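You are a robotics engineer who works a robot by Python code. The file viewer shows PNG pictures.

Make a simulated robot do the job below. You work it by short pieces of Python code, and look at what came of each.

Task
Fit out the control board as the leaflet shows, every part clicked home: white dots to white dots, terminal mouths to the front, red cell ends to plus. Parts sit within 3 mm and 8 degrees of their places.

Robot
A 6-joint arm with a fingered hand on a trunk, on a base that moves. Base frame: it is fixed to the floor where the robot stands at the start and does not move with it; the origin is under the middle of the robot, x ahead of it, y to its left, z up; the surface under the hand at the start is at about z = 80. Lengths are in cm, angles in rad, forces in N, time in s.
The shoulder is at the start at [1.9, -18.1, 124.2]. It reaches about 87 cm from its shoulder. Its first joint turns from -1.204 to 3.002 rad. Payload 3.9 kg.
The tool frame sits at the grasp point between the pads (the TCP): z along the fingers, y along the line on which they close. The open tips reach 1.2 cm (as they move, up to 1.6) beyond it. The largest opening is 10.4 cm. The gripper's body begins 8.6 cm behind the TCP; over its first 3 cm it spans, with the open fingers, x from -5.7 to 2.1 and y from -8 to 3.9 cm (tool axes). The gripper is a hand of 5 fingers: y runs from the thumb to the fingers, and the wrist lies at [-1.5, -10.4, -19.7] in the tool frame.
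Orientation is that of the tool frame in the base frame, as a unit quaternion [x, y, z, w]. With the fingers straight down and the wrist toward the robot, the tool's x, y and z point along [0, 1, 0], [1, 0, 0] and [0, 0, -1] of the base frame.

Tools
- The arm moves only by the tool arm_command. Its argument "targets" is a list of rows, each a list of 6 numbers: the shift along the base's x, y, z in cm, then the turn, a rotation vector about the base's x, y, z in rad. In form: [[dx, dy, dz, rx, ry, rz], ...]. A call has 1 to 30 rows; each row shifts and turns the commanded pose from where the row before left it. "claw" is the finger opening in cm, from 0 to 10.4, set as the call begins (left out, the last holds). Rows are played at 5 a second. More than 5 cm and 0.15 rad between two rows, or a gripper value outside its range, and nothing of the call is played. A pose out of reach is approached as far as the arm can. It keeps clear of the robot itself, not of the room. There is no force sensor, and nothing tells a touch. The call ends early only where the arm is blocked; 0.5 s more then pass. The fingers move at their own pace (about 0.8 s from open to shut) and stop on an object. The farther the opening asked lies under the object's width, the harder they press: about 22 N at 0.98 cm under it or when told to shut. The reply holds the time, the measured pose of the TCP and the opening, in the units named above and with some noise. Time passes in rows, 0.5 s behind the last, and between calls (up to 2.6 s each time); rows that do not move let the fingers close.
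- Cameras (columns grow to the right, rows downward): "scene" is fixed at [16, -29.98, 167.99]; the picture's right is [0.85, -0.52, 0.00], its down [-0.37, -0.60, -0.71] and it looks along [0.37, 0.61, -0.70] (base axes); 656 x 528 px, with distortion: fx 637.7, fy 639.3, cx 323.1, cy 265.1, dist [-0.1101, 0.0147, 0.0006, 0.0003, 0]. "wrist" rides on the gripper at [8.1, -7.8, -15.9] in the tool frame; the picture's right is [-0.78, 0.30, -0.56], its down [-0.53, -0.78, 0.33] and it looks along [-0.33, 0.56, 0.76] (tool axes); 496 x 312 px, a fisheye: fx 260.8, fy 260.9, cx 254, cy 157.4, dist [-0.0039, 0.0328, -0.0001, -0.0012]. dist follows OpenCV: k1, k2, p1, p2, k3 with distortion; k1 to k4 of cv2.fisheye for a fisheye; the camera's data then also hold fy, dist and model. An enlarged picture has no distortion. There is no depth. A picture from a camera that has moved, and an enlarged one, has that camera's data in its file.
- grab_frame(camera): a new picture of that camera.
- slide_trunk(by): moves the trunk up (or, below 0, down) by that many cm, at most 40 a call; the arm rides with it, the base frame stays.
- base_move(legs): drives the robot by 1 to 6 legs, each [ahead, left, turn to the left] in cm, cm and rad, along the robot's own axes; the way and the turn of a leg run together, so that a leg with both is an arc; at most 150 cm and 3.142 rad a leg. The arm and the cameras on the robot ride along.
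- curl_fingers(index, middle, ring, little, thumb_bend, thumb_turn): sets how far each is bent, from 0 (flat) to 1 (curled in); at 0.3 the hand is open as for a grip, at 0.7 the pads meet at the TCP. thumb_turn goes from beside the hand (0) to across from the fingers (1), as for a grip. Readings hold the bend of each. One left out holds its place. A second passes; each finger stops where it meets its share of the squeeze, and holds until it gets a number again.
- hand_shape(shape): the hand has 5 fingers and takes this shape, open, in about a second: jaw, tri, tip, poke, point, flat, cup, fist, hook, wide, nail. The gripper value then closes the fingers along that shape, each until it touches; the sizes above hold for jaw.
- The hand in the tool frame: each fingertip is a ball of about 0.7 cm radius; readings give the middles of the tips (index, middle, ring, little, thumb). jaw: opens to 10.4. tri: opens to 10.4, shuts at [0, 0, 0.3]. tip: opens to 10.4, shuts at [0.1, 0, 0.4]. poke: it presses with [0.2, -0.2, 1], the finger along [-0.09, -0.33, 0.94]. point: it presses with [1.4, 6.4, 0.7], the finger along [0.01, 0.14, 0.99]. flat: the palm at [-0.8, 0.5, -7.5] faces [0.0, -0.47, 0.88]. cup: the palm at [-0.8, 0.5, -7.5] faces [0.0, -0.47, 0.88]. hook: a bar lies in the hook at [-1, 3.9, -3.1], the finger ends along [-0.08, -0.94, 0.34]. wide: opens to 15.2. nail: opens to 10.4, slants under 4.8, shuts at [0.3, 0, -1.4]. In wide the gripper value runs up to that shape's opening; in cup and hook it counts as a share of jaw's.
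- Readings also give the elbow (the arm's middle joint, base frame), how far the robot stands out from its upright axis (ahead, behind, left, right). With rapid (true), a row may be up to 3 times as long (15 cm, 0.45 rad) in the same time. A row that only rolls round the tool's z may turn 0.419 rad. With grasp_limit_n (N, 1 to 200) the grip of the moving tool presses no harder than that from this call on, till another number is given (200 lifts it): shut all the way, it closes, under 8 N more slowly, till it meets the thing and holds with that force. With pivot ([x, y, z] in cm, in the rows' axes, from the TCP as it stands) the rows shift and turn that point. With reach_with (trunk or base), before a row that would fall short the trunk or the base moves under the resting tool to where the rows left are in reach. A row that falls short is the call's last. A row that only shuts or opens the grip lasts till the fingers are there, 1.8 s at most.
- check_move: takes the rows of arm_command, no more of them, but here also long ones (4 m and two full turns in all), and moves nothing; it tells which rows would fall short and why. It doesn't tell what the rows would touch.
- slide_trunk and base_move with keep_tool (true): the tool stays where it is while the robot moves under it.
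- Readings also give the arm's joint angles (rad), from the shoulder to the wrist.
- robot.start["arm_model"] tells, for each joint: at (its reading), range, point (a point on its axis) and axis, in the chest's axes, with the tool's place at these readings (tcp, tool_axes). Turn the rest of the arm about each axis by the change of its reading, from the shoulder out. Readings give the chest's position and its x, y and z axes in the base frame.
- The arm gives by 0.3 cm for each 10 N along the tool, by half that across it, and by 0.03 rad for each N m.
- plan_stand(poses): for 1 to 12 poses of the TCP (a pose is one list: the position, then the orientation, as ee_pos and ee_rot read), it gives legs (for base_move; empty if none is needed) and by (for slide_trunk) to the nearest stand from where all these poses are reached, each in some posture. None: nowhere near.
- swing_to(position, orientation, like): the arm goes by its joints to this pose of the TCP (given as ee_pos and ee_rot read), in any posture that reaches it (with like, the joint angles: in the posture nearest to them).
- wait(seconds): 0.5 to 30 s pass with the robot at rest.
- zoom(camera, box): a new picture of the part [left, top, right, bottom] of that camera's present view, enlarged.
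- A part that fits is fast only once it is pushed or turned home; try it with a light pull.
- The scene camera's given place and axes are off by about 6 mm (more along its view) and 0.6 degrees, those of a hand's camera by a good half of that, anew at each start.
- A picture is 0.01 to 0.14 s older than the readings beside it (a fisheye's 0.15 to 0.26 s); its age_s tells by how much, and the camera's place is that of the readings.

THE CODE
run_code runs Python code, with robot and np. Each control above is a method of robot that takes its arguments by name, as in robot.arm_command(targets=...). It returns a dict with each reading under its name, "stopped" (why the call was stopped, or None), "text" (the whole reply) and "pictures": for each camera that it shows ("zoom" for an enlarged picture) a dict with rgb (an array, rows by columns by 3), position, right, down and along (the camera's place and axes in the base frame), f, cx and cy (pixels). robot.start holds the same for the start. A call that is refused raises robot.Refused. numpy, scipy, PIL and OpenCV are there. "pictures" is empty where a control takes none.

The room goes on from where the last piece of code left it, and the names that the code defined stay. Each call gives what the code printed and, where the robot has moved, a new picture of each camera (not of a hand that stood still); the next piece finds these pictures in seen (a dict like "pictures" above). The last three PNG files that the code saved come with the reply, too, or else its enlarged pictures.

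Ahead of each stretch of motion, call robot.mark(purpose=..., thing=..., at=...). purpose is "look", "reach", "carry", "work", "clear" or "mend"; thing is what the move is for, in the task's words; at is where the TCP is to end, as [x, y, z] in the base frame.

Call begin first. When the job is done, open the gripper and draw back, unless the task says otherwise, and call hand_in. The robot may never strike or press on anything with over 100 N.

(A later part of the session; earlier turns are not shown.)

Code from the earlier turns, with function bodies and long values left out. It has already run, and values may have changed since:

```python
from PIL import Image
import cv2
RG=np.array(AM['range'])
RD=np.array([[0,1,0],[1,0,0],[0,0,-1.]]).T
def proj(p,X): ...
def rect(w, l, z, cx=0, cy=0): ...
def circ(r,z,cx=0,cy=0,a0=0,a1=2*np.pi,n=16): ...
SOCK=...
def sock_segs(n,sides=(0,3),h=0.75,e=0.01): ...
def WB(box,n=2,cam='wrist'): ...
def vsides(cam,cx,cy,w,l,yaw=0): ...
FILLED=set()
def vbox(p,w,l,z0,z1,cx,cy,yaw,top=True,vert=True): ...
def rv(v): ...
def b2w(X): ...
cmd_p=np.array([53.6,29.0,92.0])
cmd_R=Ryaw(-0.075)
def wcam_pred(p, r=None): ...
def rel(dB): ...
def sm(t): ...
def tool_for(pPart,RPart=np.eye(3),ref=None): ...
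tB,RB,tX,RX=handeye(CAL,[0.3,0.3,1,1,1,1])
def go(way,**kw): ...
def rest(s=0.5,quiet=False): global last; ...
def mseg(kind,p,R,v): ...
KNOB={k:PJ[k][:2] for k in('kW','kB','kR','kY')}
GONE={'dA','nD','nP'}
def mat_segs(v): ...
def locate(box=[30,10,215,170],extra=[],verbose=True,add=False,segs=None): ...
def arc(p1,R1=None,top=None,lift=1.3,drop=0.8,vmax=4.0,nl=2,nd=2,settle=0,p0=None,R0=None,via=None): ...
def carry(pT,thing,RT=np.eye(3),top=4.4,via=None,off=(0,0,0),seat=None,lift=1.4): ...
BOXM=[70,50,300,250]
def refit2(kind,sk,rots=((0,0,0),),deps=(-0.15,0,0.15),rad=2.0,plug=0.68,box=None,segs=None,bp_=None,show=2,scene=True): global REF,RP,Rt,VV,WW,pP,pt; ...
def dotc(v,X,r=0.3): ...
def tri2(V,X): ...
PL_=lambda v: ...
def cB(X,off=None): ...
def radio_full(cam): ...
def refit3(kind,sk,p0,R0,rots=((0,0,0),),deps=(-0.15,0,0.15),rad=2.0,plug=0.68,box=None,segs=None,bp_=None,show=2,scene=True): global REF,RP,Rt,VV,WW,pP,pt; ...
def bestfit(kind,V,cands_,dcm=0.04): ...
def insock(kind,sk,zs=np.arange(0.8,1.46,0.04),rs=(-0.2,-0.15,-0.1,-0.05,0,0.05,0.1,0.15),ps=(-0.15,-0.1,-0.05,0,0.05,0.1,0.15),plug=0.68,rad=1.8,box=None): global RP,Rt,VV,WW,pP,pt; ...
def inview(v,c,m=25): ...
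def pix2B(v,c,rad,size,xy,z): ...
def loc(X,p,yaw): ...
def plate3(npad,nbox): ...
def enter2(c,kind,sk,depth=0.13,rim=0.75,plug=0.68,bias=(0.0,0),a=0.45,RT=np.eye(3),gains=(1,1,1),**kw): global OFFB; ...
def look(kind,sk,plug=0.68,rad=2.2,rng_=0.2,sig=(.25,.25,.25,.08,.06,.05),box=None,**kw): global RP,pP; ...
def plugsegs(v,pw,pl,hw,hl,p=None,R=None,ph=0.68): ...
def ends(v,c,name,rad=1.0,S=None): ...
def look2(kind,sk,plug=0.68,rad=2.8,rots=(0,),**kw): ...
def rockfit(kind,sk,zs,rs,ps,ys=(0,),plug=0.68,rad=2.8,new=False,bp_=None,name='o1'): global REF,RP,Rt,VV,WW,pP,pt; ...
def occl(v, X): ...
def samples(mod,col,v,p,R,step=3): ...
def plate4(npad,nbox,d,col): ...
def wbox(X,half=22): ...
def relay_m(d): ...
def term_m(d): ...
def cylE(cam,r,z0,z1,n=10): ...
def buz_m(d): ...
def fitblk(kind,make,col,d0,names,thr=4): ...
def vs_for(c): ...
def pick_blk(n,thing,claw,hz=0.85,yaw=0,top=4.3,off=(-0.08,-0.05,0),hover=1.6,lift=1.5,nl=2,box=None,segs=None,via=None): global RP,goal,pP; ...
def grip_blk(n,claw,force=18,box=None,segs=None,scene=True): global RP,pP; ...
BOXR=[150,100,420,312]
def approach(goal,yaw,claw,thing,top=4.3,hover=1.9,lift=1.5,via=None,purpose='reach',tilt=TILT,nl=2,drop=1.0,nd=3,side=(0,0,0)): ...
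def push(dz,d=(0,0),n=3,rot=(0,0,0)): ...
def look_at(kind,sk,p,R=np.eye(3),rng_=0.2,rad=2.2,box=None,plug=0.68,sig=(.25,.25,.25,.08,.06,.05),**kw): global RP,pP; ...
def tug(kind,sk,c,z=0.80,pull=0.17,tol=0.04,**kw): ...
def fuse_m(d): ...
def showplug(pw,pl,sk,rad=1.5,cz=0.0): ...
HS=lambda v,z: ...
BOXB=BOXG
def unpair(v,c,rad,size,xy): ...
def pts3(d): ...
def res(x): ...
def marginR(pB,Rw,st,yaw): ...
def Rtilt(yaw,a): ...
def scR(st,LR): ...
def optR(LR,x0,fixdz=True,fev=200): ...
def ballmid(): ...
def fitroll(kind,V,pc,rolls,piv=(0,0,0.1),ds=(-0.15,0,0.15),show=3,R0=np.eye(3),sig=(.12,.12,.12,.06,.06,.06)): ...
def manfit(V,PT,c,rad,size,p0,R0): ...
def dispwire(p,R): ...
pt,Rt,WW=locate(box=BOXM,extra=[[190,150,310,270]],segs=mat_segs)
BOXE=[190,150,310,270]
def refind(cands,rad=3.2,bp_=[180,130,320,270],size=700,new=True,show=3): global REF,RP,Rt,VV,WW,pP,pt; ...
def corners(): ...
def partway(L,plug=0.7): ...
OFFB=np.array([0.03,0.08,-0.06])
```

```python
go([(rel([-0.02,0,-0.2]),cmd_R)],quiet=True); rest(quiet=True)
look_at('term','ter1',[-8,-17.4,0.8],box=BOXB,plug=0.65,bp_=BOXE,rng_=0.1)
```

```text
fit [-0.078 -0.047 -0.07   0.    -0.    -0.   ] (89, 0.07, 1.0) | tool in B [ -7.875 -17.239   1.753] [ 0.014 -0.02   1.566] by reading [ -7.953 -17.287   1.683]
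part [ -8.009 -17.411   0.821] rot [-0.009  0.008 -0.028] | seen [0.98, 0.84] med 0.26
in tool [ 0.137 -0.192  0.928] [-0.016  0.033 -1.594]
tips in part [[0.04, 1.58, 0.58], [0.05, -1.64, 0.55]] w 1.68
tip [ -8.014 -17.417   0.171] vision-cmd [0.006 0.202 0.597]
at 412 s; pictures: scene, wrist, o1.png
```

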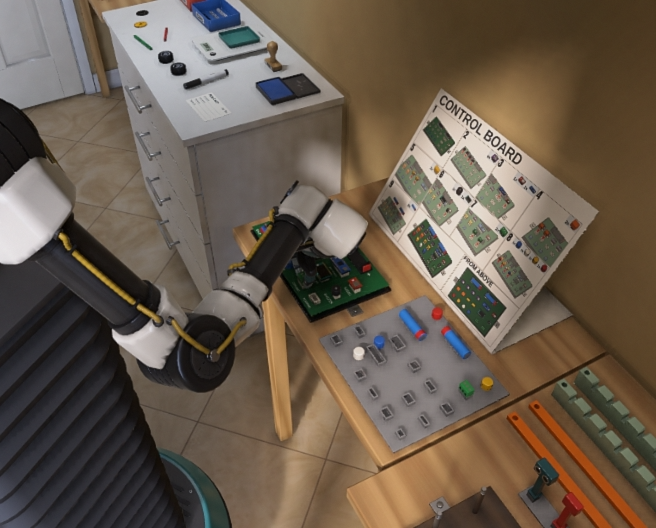

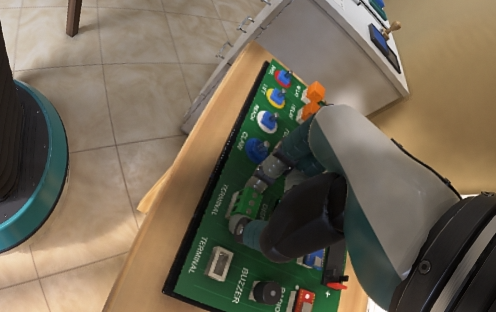

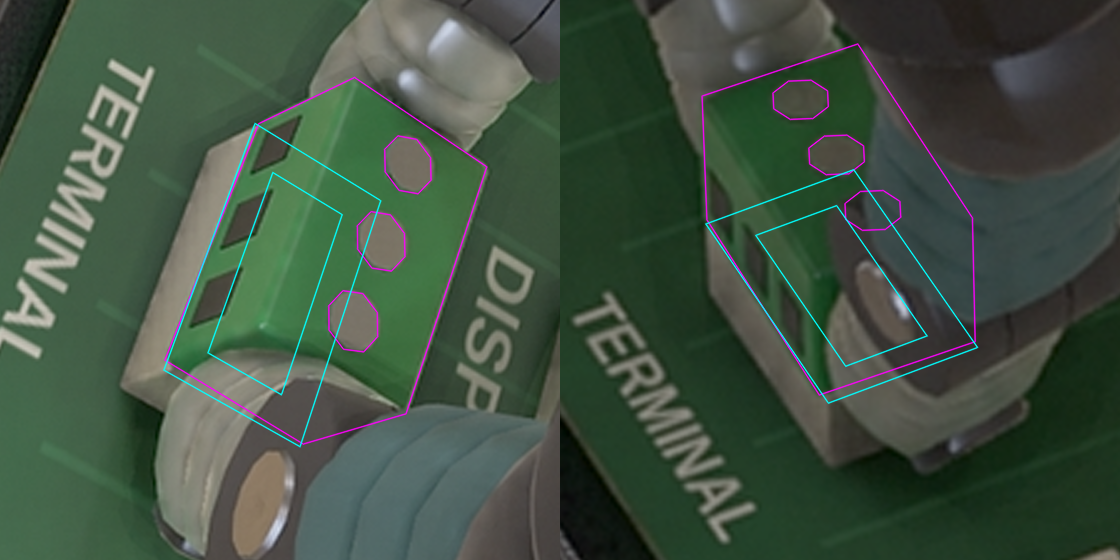

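```python
tug('term','ter1',(-8,-17.4),z=0.81,pull=0.2,tol=0.05,box=BOXB,plug=0.65,bp_=BOXE)
```

```text
fit [-0.039 -0.041  0.054  0.    -0.    -0.   ] (88, 0.09, 1.0) | tool in B [ -7.953 -17.268   1.989] [ 0.016 -0.015  1.566] by reading [ -7.992 -17.309   2.043]
part [ -8.004 -17.375   0.803] rot [-0.006  0.011 -0.022] | seen [0.98, 0.9] med 0.31
in tool [ 0.051 -0.131  1.183] [-0.012  0.028 -1.588]
tips in part [[-0.03, 1.51, 0.82], [-0.05, -1.71, 0.81]] w 1.66
tip [ -8.012 -17.379   0.153] vision-cmd [-0.072  0.173 -0.057]
at 413 s; pictures: scene, wrist, o1.png
```

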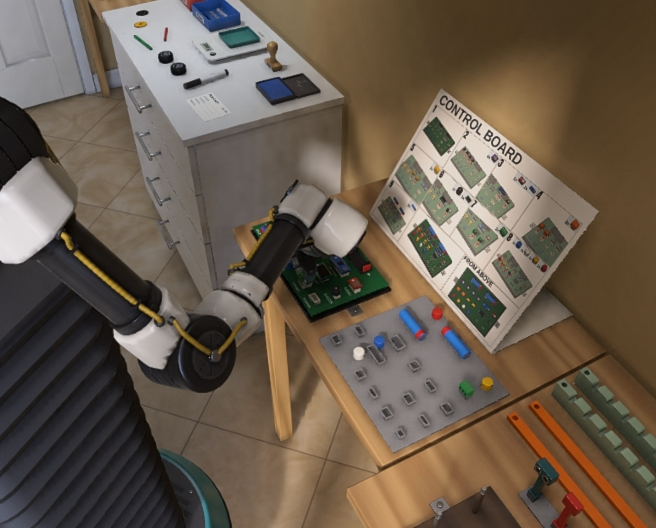

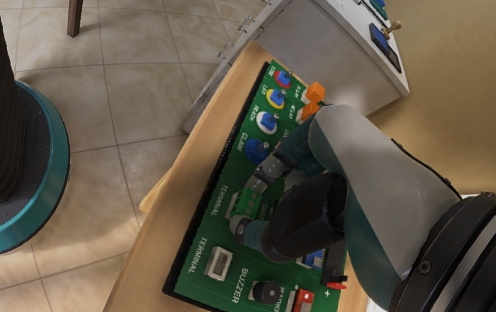

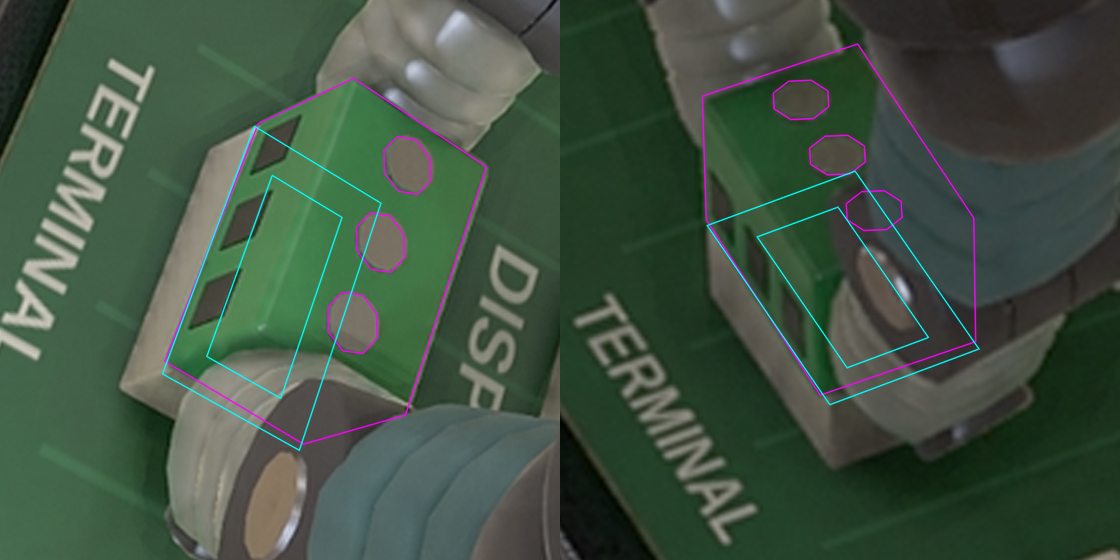

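```python
go([(rel([0.02,0,0.25]),cmd_R)],quiet=True); rest(quiet=True)
look_at('term','ter1',[-8,-17.4,0.85],box=BOXB,plug=0.65,bp_=BOXE,rng_=0.2)
```

```text
fit [-0.108 -0.013 -0.046  0.    -0.    -0.   ] (89, 0.07, 1.0) | tool in B [ -7.915 -17.289   2.009] [ 0.02  -0.013  1.566] by reading [ -8.022 -17.302   1.963]
part [ -8.004 -17.398   0.814] rot [-0.007  0.011 -0.027] | seen [0.97, 0.9] med 0.32
in tool [ 0.083 -0.135  1.192] [-0.017  0.027 -1.592]
tips in part [[-0.01, 1.51, 0.84], [-0.01, -1.71, 0.81]] w 1.59
tip [ -8.011 -17.402   0.165] vision-cmd [-0.054  0.152 -0.287]
at 414 s; pictures: scene, wrist, o1.png
```

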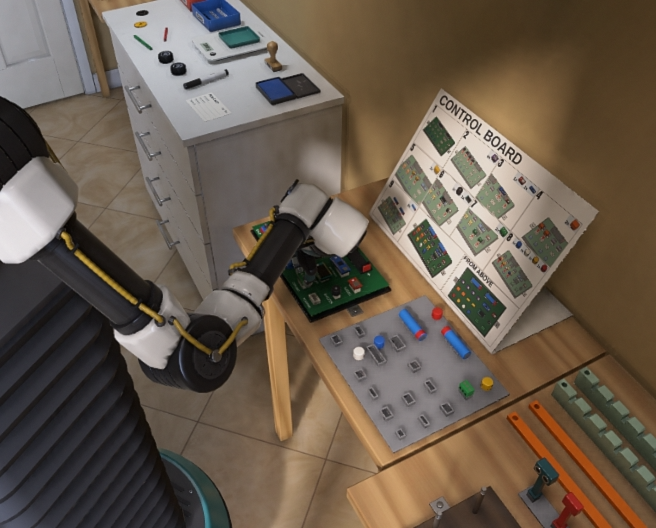

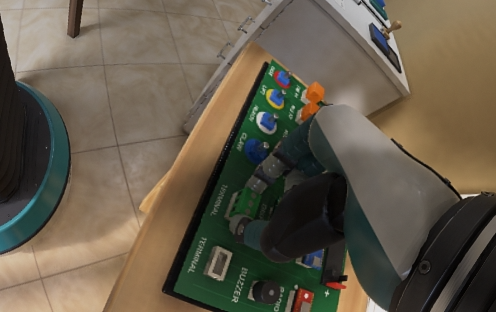

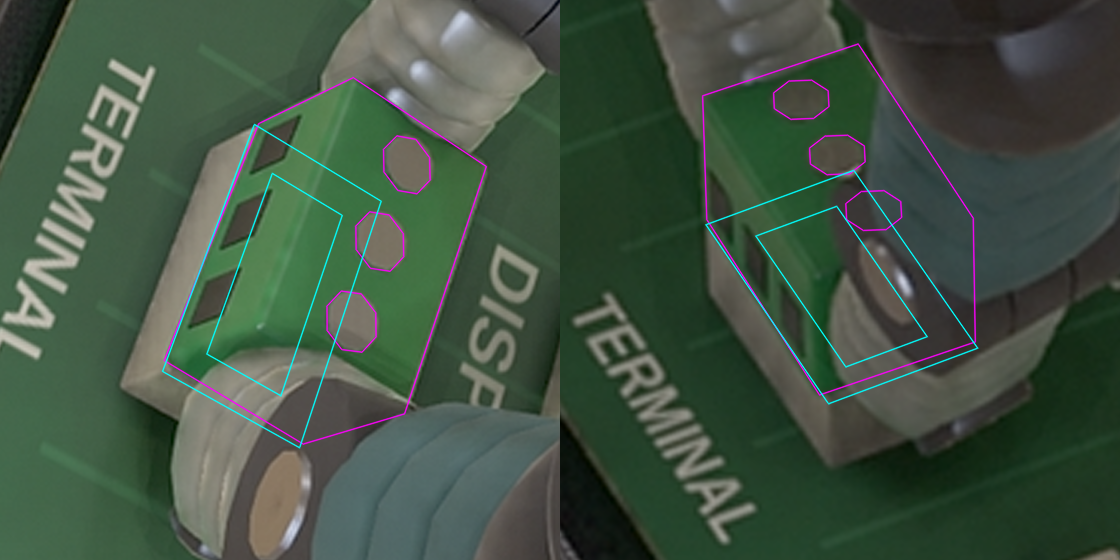

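```python
FILLED.add('ter1'); PRE=1
goal=pick_blk('tB','terminal',2.7,hz=0.88,yaw=0,top=5.0,lift=1.5,off=(0.0,0.08,0.0))
```

```text
t 419.6 ee [65.82  8.73 84.29] ee-cmd [0.013 0.038 0.057] [-0.    -0.003 -0.004] w 2.9 tips [0.0, 2.06, 0.43] [0.1, -2.2, 0.36]
fit [ 0.191  0.117  0.105 -0.001 -0.002 -0.   ] (397, 0.22, 0.9) | tool in B [  4.736 -50.933   2.5  ] [ 0.001 -0.037 -0.004] by reading [  4.927 -50.817   2.606]
part [  4.882 -50.931  -0.27 ] rot [0.005 0.01  0.002] | seen [0.96, 1.0] med 0.22
in tool [0.    0.044 2.773] [0.004 0.047 0.005]
tips in part [[1.9, -0.0, 2.43], [-2.35, 0.12, 2.31]] w 2.9
vision-cmd [-0.181 -0.077 -0.048]
at 420 s; pictures: scene, wrist, o1.png
```

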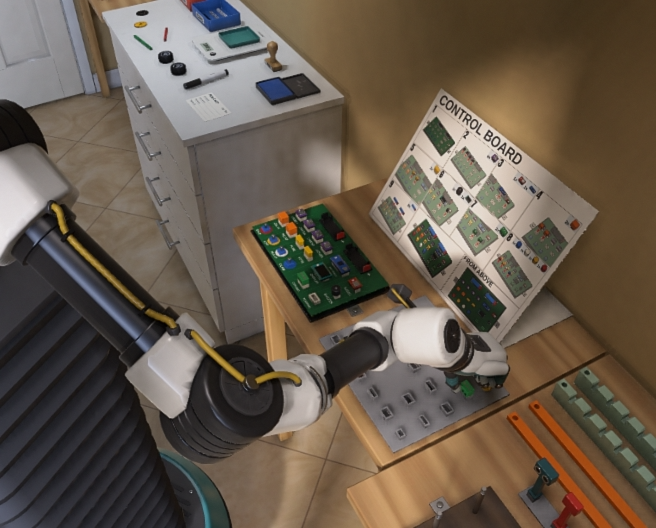

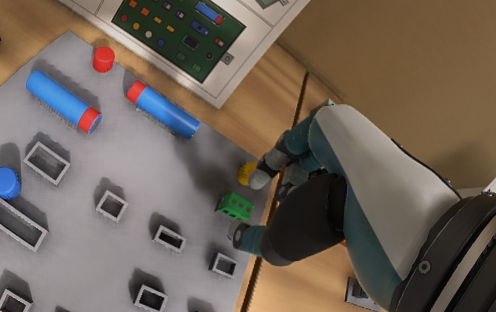

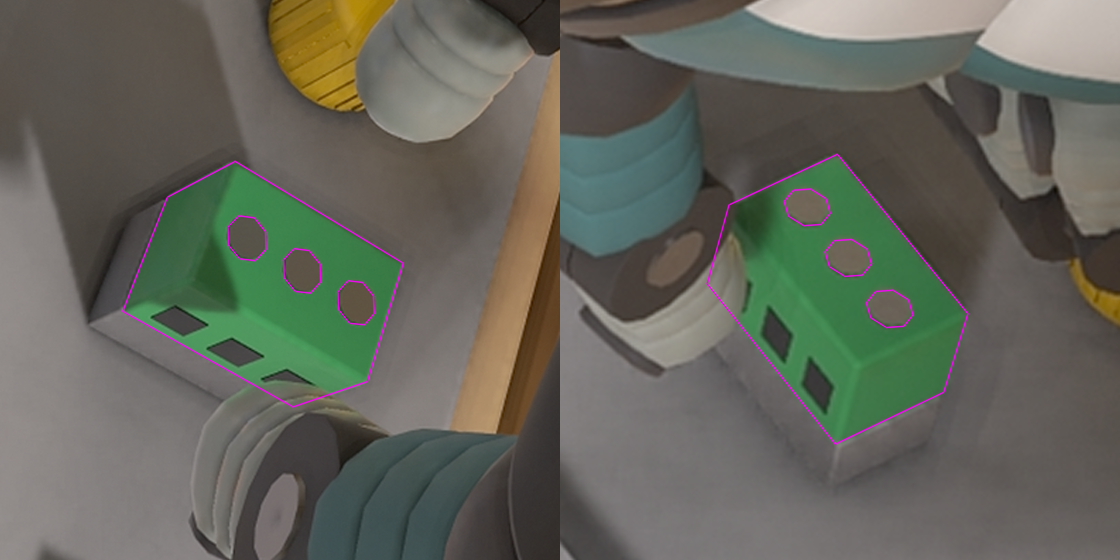

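```python
_,_,WK=locate(box=BOXM,segs=mat_segs,extra=[[15,55,115,145],[115,70,210,150],[80,35,130,85],[220,150,270,200]])
def mosaic(V,name='o2',size=480):
    Image.fromarray(np.hstack([cv2.resize(((np.clip(v['rgb'],0,255)/255)**0.8*255).astype(np.uint8),(int(size*v['rgb'].shape[1]/v['rgb'].shape[0]),size),interpolation=cv2.INTER_CUBIC) for v in V])).save(name+'.png')
mosaic(WK[1:])
goal=goal+[0.05,-0.05,0]
grip_blk('tB',2.7,force=7)
```

```text
fit [ 0.191  0.118  0.107 -0.001 -0.002 -0.   ] (398, 0.22, 0.9) | tool in B [  4.736 -50.934   2.499] [ 0.001 -0.037 -0.004] by reading [  4.927 -50.817   2.606]
t 423.3 ee [66.11  8.65 82.73] ee-cmd [0.082 0.022 0.047] [-0.    -0.003 -0.004] w 1.08 tips [0.11, 1.17, 0.46] [-0.04, -1.29, 0.37]
fit [ 0.159  0.046  0.162  0.001 -0.002  0.   ] (388, 0.22, 0.9) | tool in B [  5.064 -50.921   0.884] [-0.001 -0.036 -0.004] by reading [  5.223 -50.875   1.046]
part [  4.973 -50.941  -0.214] rot [ 0.     0.088 -0.   ] | seen [0.92, 0.83] med 0.33
in tool [-0.019 -0.131  1.094] [0.001 0.124 0.004]
tips in part [[1.21, 0.12, 0.79], [-1.24, -0.02, 0.58]] w 1.08
tool [  5.064 -50.921   0.884]
at 423 s; pictures: scene, wrist, o2.png, o1.png
```

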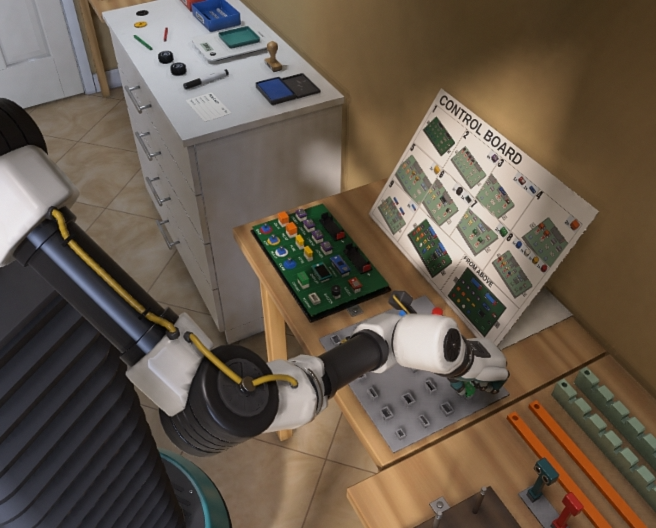

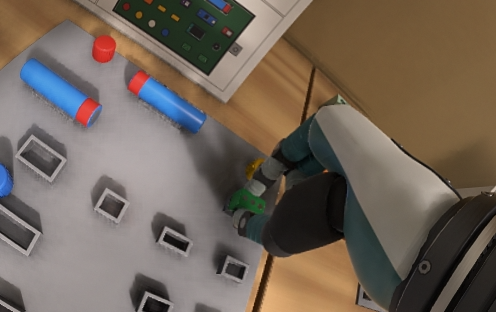

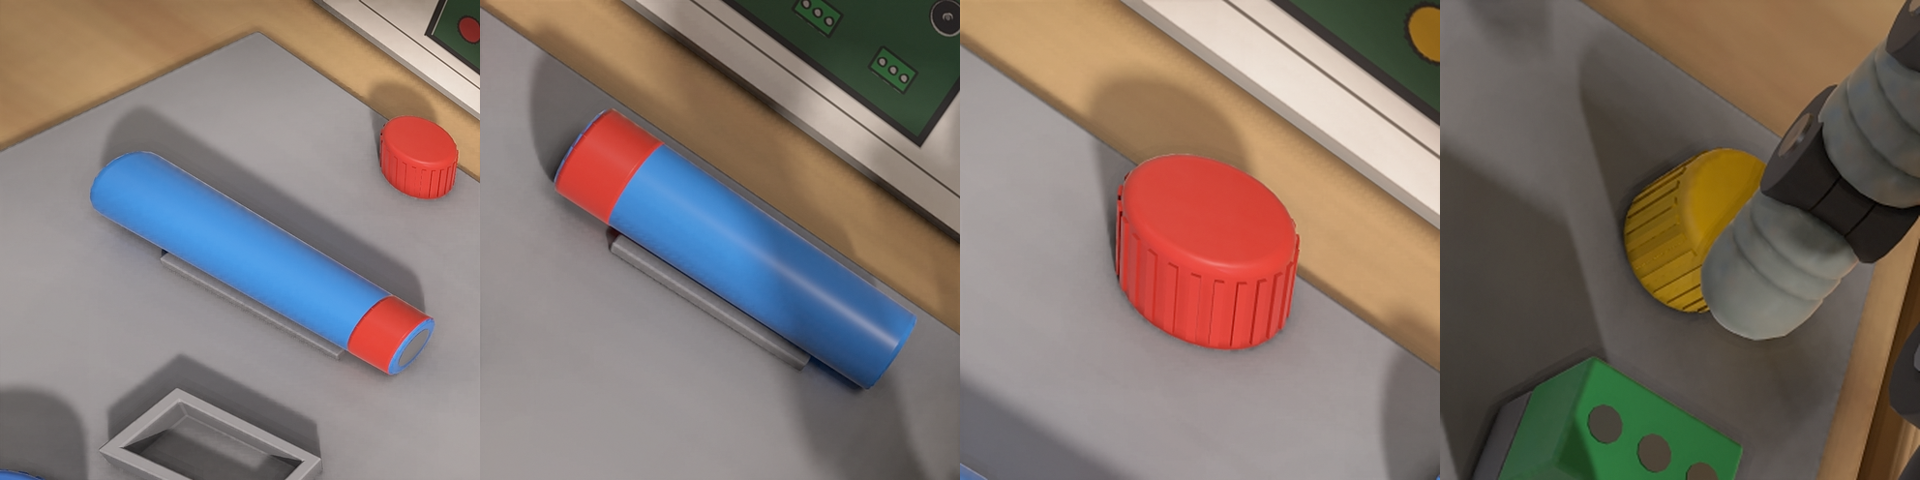

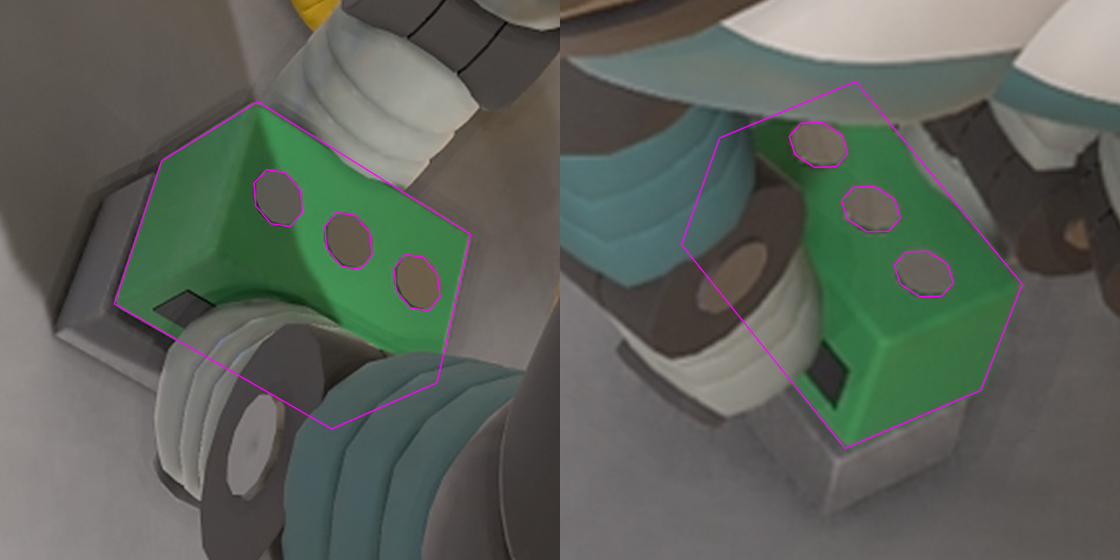

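```python
GONE.add('tB'); OFFB=np.array([0.03,0.08,-0.05])
REF=(np.array([-0.019,-0.09,1.1]),RD.T@rv(np.array([0,0.07,0])))
ptg,Rtg=tool_for([-8,-22,1.8]); ptg=ptg-OFFB
robot.mark(purpose='carry',thing='terminal',at=b2w(ptg-[0,0,1.0]).round(1).tolist())
w1=[(rel([-0.08,0,0.3]),cmd_R),(rel([-0.1,0,0.9]),cmd_R),(rel([-0.1,0,1.7]),cmd_R)]
way=w1+arc(b2w(ptg),RB@Rtg,top=tB[2]+4.7,lift=0,nl=0,drop=1.0,nd=3,p0=w1[-1][0])
go(way,quiet=True); rest()
look('term','ter2',plug=0.65,box=BOXR,bp_=BOXE)
```

```text
t 427.3 ee [55.09 38.57 84.7 ] ee-cmd [-0.03   0.176  0.051] [-0.002  0.003  0.   ] w 1.08 tips [0.11, 1.17, 0.46] [-0.04, -1.29, 0.37]
fit [-0.102 -0.047 -0.03  -0.     0.     0.   ] (20, 0.07, 0.9) | tool in B [ -7.959 -21.841   3.034] [-0.002 -0.067  0.   ] by reading [ -8.061 -21.888   3.004]
part [ -7.928 -21.895   1.811] rot [0.011 0.039 0.012] | seen [0.81, 0.76] med 0.23
in tool [-0.051 -0.051  1.223] [0.013 0.106 0.012]
tips in part [[1.14, 0.16, 0.89], [-1.32, 0.04, 0.72]] w 1.08
tip [ -7.953 -21.888   1.161] vision-cmd [0.059 0.22  0.08 ]
at 427 s; pictures: scene, wrist, o1.png
```

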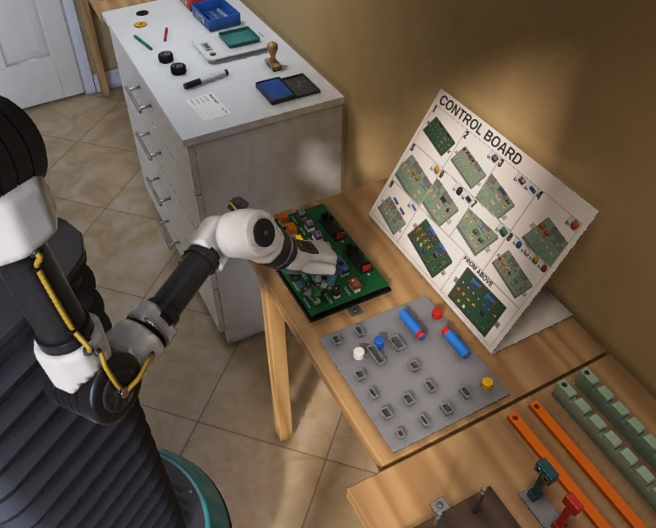

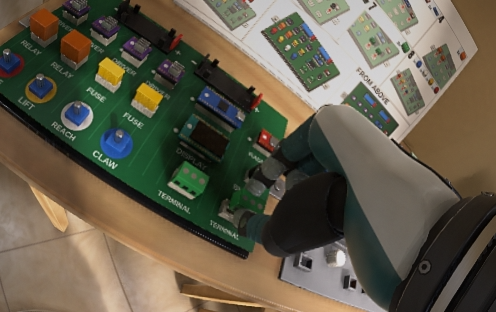

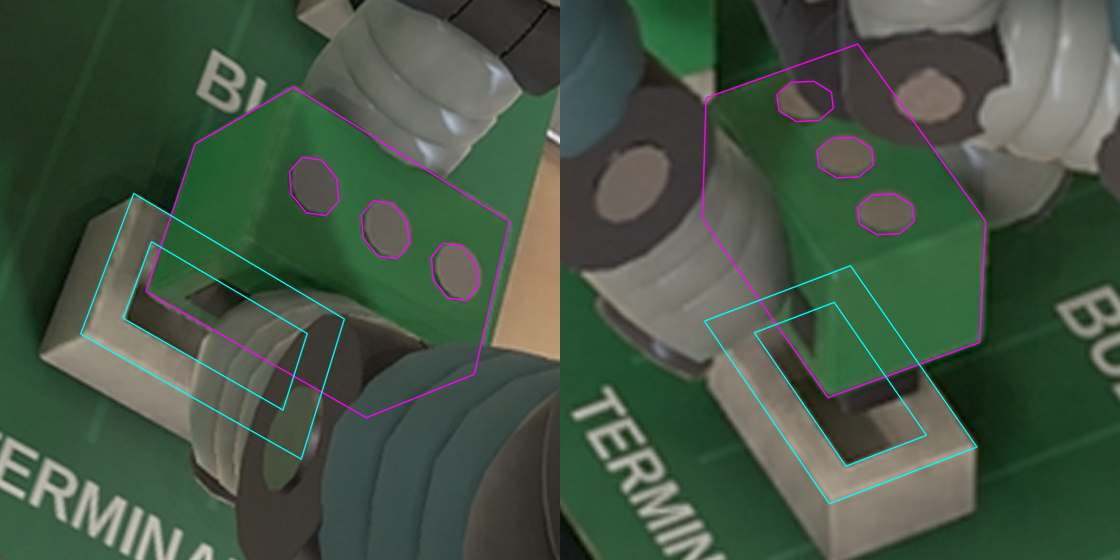

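```python
wa=WB([0,20,300,260]); w=wcam_pred(wa); print(w['rgb'].shape)
Image.fromarray(((np.clip(w['rgb'],0,255)/255)**0.7*255).astype(np.uint8)).save('o1.png')
```

```text
(496, 496, 3)
at 427 s; pictures: o1.png
```

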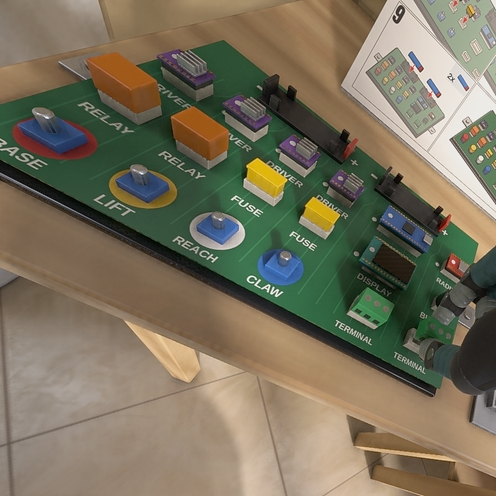

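```python
SHAFT={'kR':(-8,0.0),'kY':(-8,-3.8),'kW':(-8,-7.6),'kB':(-8,-11.4)}
KDONE=set(); DR=1.25
KIND={'rel1':'relay','rel2':'relay','fus1':'fuse','fus2':'fuse','ter1':'term','ter2':'term','disp':'disp','buz':'buz'}
def board_segs(cam):
    cam=np.array(cam); S=[]; v={'position':cam}
    for n,(cx,cy,w,l) in SOCK.items():
        sd=vsides(cam,cx,cy,w+.6,l+.6)
        if n not in FILLED: S+=sock_segs(n,sd)
        elif n in KIND:
            if n!='disp': b=rect(w+.6,l+.6,0,cx,cy); S+=[b[i] for i in sd]
            S+=[s for s in mseg(KIND[n],np.array([cx,cy,0.8]),np.eye(3),v) if np.linalg.norm(s[1]-s[0])>(1.0 if n=='disp' else 0.3)]
    for n,(cx,cy) in SHAFT.items():
        a=np.arctan2(cam[1]-cy,cam[0]-cx)
        S+=circ(DR,0.0,cx,cy,a-2.0,a+2.0,n=10)
        if n not in KDONE and n!='kB': S+=vbox(v,1.4,1.4,0,0.5,cx,cy,0,vert=False)
    return np.array(S)
def overlay(v,S,name='o1',up=2,gam=0.7):
    im=cv2.resize(((np.clip(v['rgb'],0,255)/255)**gam*255).astype(np.uint8),None,fx=up,fy=up,interpolation=cv2.INTER_CUBIC)
    a=(proj(v,S[:,0])+0.5)*up-0.5; b=(proj(v,S[:,1])+0.5)*up-0.5
    for u_,v_ in zip(a,b):
        if np.abs(np.r_[u_,v_]).max()<5000: cv2.line(im,tuple(np.round(u_*16).astype(int).tolist()),tuple(np.round(v_*16).astype(int).tolist()),(255,0,255),1,cv2.LINE_AA,4)
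    Image.fromarray(im).save(name+'.png')
pt,Rt,WW=locate(box=[50,60,290,270],extra=[[50,70,170,180]])
overlay(WW[0],board_segs(WW[0]['position']),'o1',up=2.4); overlay(WW[1],board_segs(WW[0]['position']),'o2',up=2)
print('vision-cmd',pt-RB.T@(cmd_p-tB))
```

```text
fit [-0.154  0.01   0.074 -0.001  0.001 -0.   ] (555, 0.26, 0.76) | tool in B [ -7.907 -21.898   2.93 ] [-0.001 -0.068  0.001] by reading [ -8.061 -21.888   3.004]
vision-cmd [ 0.11   0.163 -0.023]
at 427 s; pictures: o1.png, o2.png
```

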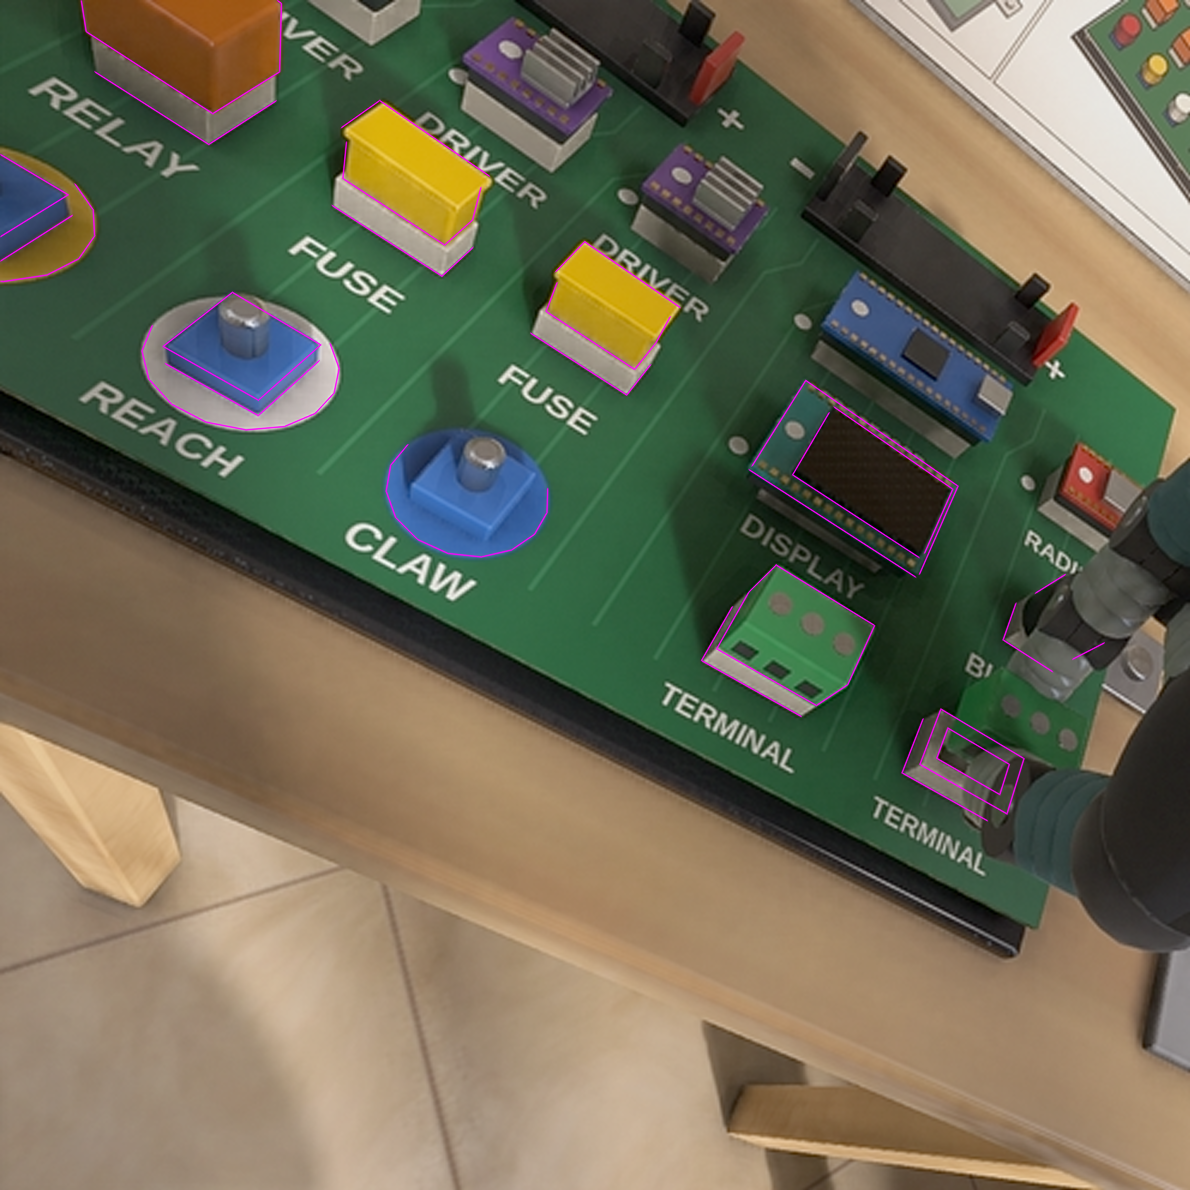

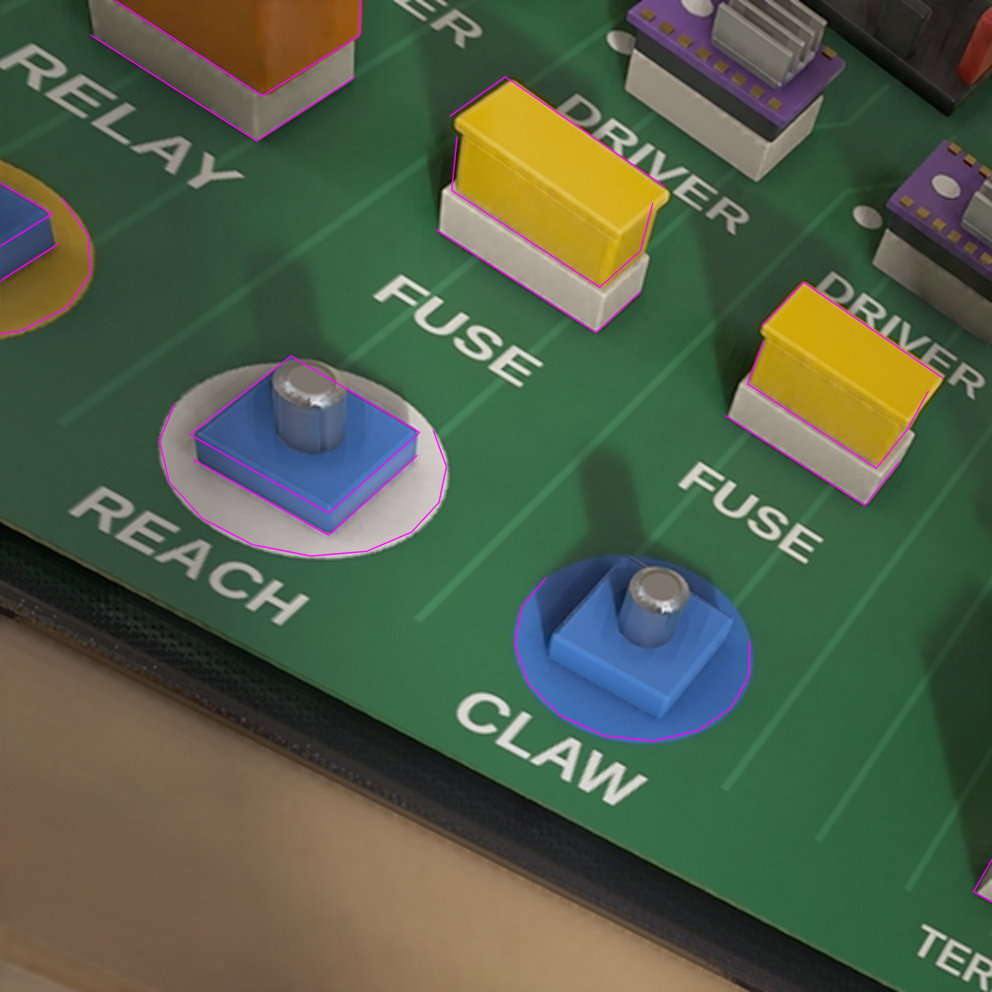

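```python
BOXT=[50,60,290,270]
look('term','ter2',plug=0.65,box=BOXT,bp_=BOXE)
OFFB=np.array([0.06,0.14,-0.04])
enter2((-8,-22),'term','ter2',depth=0.22,plug=0.65,a=0.6,box=BOXT,bp_=BOXE,gains=(0.7,0.9,0.9)); print(OFFB)
```

```text
fit [-0.154  0.01   0.074 -0.001  0.001 -0.   ] (555, 0.25, 0.76) | tool in B [ -7.907 -21.898   2.93 ] [-0.001 -0.068  0.001] by reading [ -8.061 -21.888   3.004]
part [ -7.939 -21.906   1.812] rot [0.008 0.039 0.009] | seen [0.8, 0.75] med 0.25
in tool [-0.007 -0.108  1.113] [0.01  0.107 0.008]
tips in part [[1.2, 0.11, 0.78], [-1.26, -0.02, 0.61]] w 1.08
tip [ -7.965 -21.901   1.163] vision-cmd [ 0.11   0.163 -0.023]
fit [-0.169 -0.035  0.049  0.    -0.    -0.002] (534, 0.27, 0.79) | tool in B [ -8.    -22.011   2.305] [-0.009 -0.104 -0.008] by reading [ -8.169 -22.047   2.354]
part [ -8.026 -21.997   1.139] rot [-0.001 -0.013  0.028] | seen [0.94, 0.67] med 0.28
in tool [ 0.025 -0.147  1.157] [0.01  0.091 0.035]
tips in part [[1.2, 0.02, 0.85], [-1.21, -0.02, 0.68]] w 0.91
tip [ -8.017 -21.997   0.489] vision-cmd [ 0.095  0.13  -0.025]
[ 0.09   0.154 -0.03 ]
at 429 s; pictures: scene, wrist, o1.png
```

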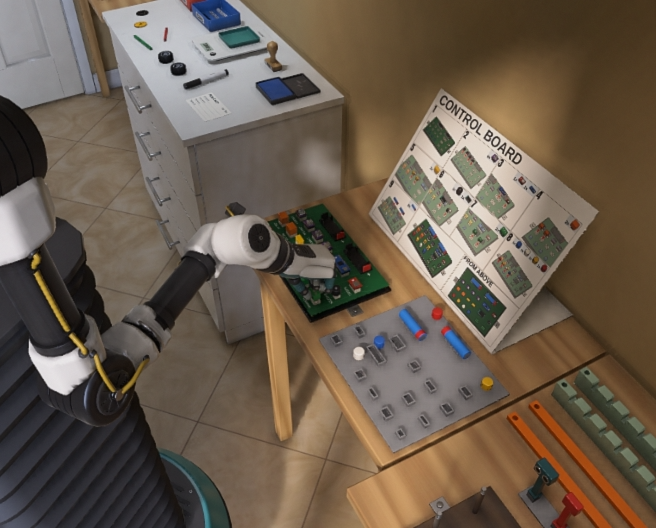

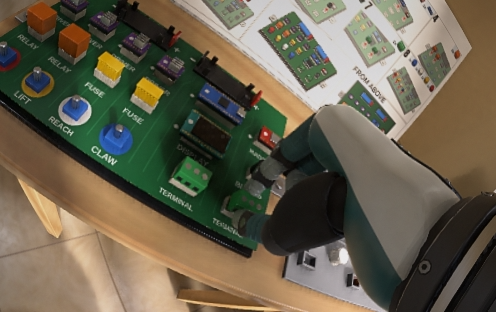

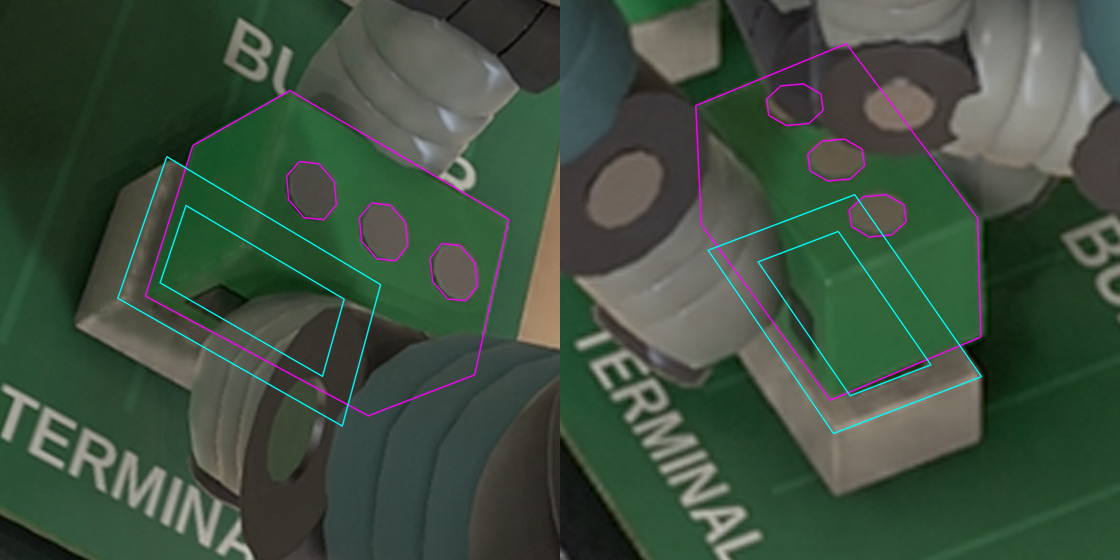

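```python
robot.mark(purpose='work',thing='terminal',at=b2w(pt-[0,0,0.34]).round(1).tolist())
go([(rel([0.02,0,-0.28]),cmd_R),(rel([0.02,0,-0.68]),cmd_R),(rel([0.02,0,-1.05]),cmd_R)],claw=0,grasp_limit_n=10,quiet=True); rest(quiet=True)
look_at('term','ter2',[-8,-22,0.85],box=BOXT,plug=0.65,bp_=BOXE,rng_=0.2)
```

```text
fit [-0.065  0.019  0.079  0.001  0.001 -0.003] (530, 0.29, 0.78) | tool in B [ -7.966 -22.025   1.806] [-0.006 -0.114 -0.009] by reading [ -8.031 -22.006   1.884]
part [ -8.022 -22.012   0.825] rot [0.001 0.004 0.006] | seen [0.96, 0.56] med 0.24
in tool [ 0.019 -0.167  0.968] [0.008 0.117 0.016]
tips in part [[1.21, 0.17, 0.7], [-1.19, -0.04, 0.46]] w 1.15
tip [ -8.024 -22.011   0.175] vision-cmd [0.109 0.116 0.526]
at 431 s; pictures: scene, wrist, o1.png
```

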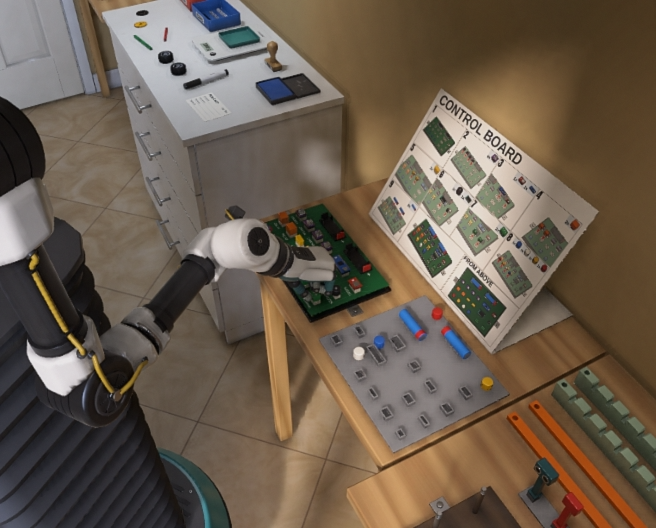

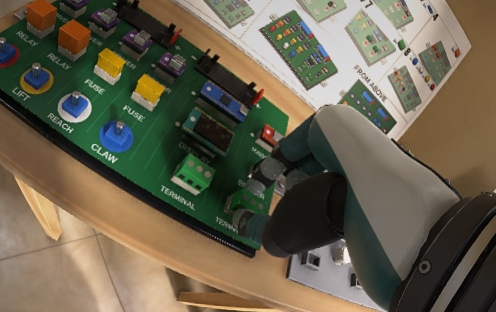

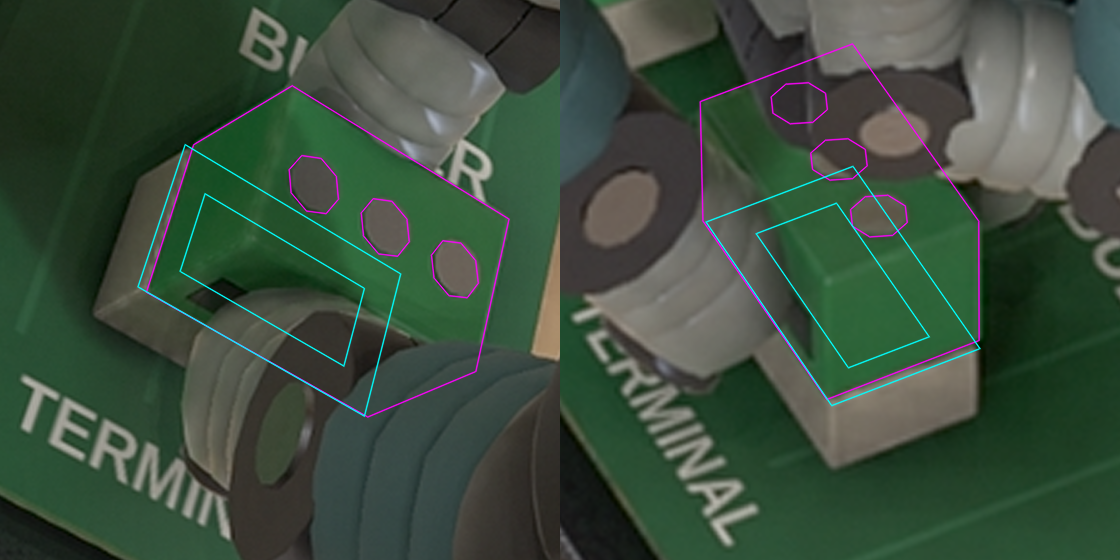

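```python
tug('term','ter2',(-8,-22),z=0.815,pull=0.36,tol=0.04,box=BOXT,plug=0.65,bp_=BOXE)
```

```text
fit [-0.053 -0.014  0.078 -0.     0.001 -0.001] (532, 0.28, 0.79) | tool in B [ -7.984 -22.043   1.976] [-0.009 -0.105 -0.009] by reading [ -8.038 -22.057   2.054]
part [ -8.02  -22.013   0.83 ] rot [0.002 0.005 0.006] | seen [0.9, 0.64] med 0.24
in tool [ 0.039 -0.157  1.136] [0.011 0.11  0.014]
tips in part [[1.18, 0.15, 0.86], [-1.21, -0.05, 0.64]] w 1.12
tip [ -8.023 -22.012   0.18 ] vision-cmd [ 0.091  0.098 -0.26 ]
at 432 s; pictures: scene, wrist, o1.png
```

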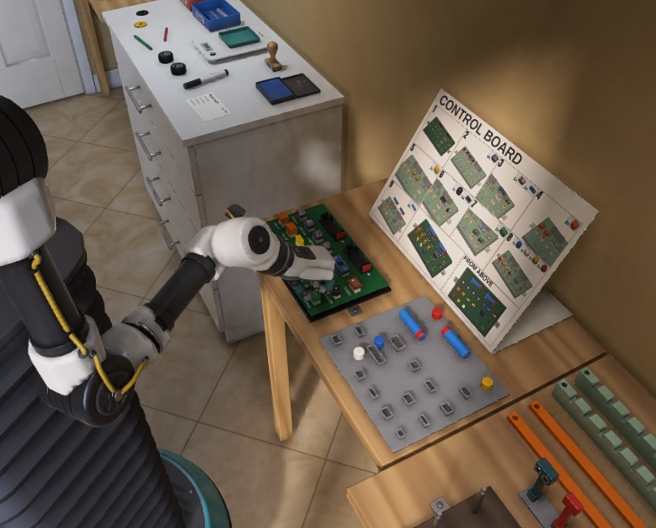

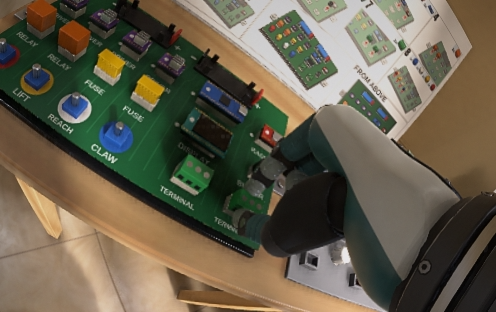

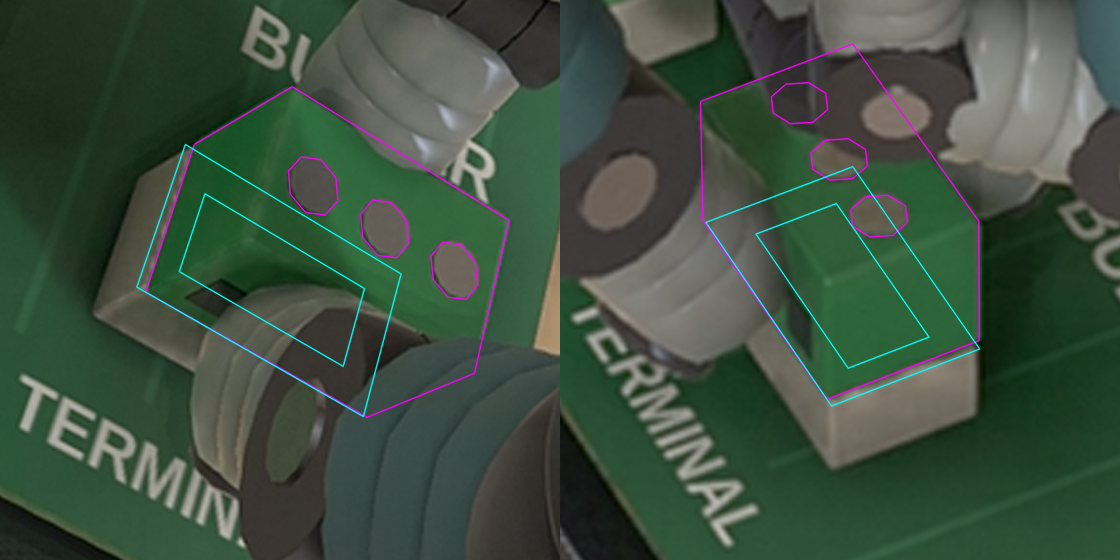

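```python
FILLED.add('ter2')
st=tuple(last['robot x, y, heading'])+(9.5,); print(st, RG)
yaws=np.array([-1.2,-0.8,-0.4,0,0.4,0.8,1.2,1.57])
def table(st,PTS):
    for n,X in PTS:
        o=[]
        for y in yaws:
            m,sv,q=marginR(X,Rtilt(y,0),st,y); o.append('%5.2f/%4.2f'%(m,max(sv,0)))
        print('%-8s'%n,' '.join(o))
PTS=[(n,(c[0],c[1],0.2)) for n,c in KNOB.items()]+[('s'+n,(c[0],c[1],2.2)) for n,c in SHAFT.items()]+[('cell1',(5,-35,0.3)),('cell2',(9.3,-43.5,0.3)),('h1',(4.1,-6.2,1.8)),('h2',(4.1,-16.6,1.8))]
print(yaws); table(st,PTS)
```

```text
(2.93, 45.09, 0.557, 9.5) [[-1.152  2.967]
 [-0.401  2.566]
 [ 0.     0.   ]
 [ 0.035  2.513]
 [-2.862  2.862]
 [-2.007  2.007]
 [-3.002  3.002]]
[-1.2  -0.8  -0.4   0.    0.4   0.8   1.2   1.57]
kW        0.32/0.43  0.30/0.42  0.32/0.41  0.41/0.36  0.53/0.27  0.69/0.22  0.81/0.26  0.79/0.25
kB        0.40/0.41  0.39/0.42  0.42/0.43  0.49/0.38  0.60/0.28  0.75/0.25  0.86/0.25  0.66/0.21
kR        0.46/0.14  0.59/0.26  0.63/0.31  0.70/0.29  0.80/0.22  0.59/0.09 -0.18/0.00 -0.39/0.00
kY        0.66/0.18  0.80/0.25  0.82/0.24  0.90/0.17  0.62/0.08 -0.26/0.00 -0.48/0.00 -0.72/0.00
skR      -0.01/0.14 -0.09/0.28 -0.13/0.35 -0.12/0.36 -0.05/0.40  0.05/0.46  0.18/0.42  0.27/0.33
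skY      -0.02/0.24 -0.09/0.34 -0.11/0.38 -0.09/0.38 -0.01/0.42  0.11/0.46  0.23/0.43  0.32/0.36
skW      -0.01/0.31 -0.07/0.39 -0.09/0.41 -0.06/0.40  0.02/0.43  0.16/0.45  0.30/0.44  0.38/0.38
skB       0.00/0.36 -0.04/0.42 -0.06/0.42 -0.03/0.41  0.08/0.44  0.22/0.44  0.37/0.43  0.45/0.39
cell1     0.52/0.30  0.53/0.37  0.55/0.40  0.62/0.35  0.73/0.27  0.85/0.23  0.75/0.13 -0.15/0.00
cell2     0.67/0.20  0.70/0.28  0.74/0.30  0.80/0.24  0.92/0.17 -0.04/0.00 -0.31/0.00 -0.48/0.00
h1       -0.10/0.00  0.22/0.12  0.20/0.26  0.22/0.31  0.29/0.35  0.39/0.30  0.50/0.17 -0.08/0.00
h2        0.31/0.19  0.27/0.31  0.28/0.37  0.34/0.41  0.44/0.40  0.55/0.33  0.64/0.24  0.45/0.05
at 432 s; pictures: none, as the robot has not moved
```

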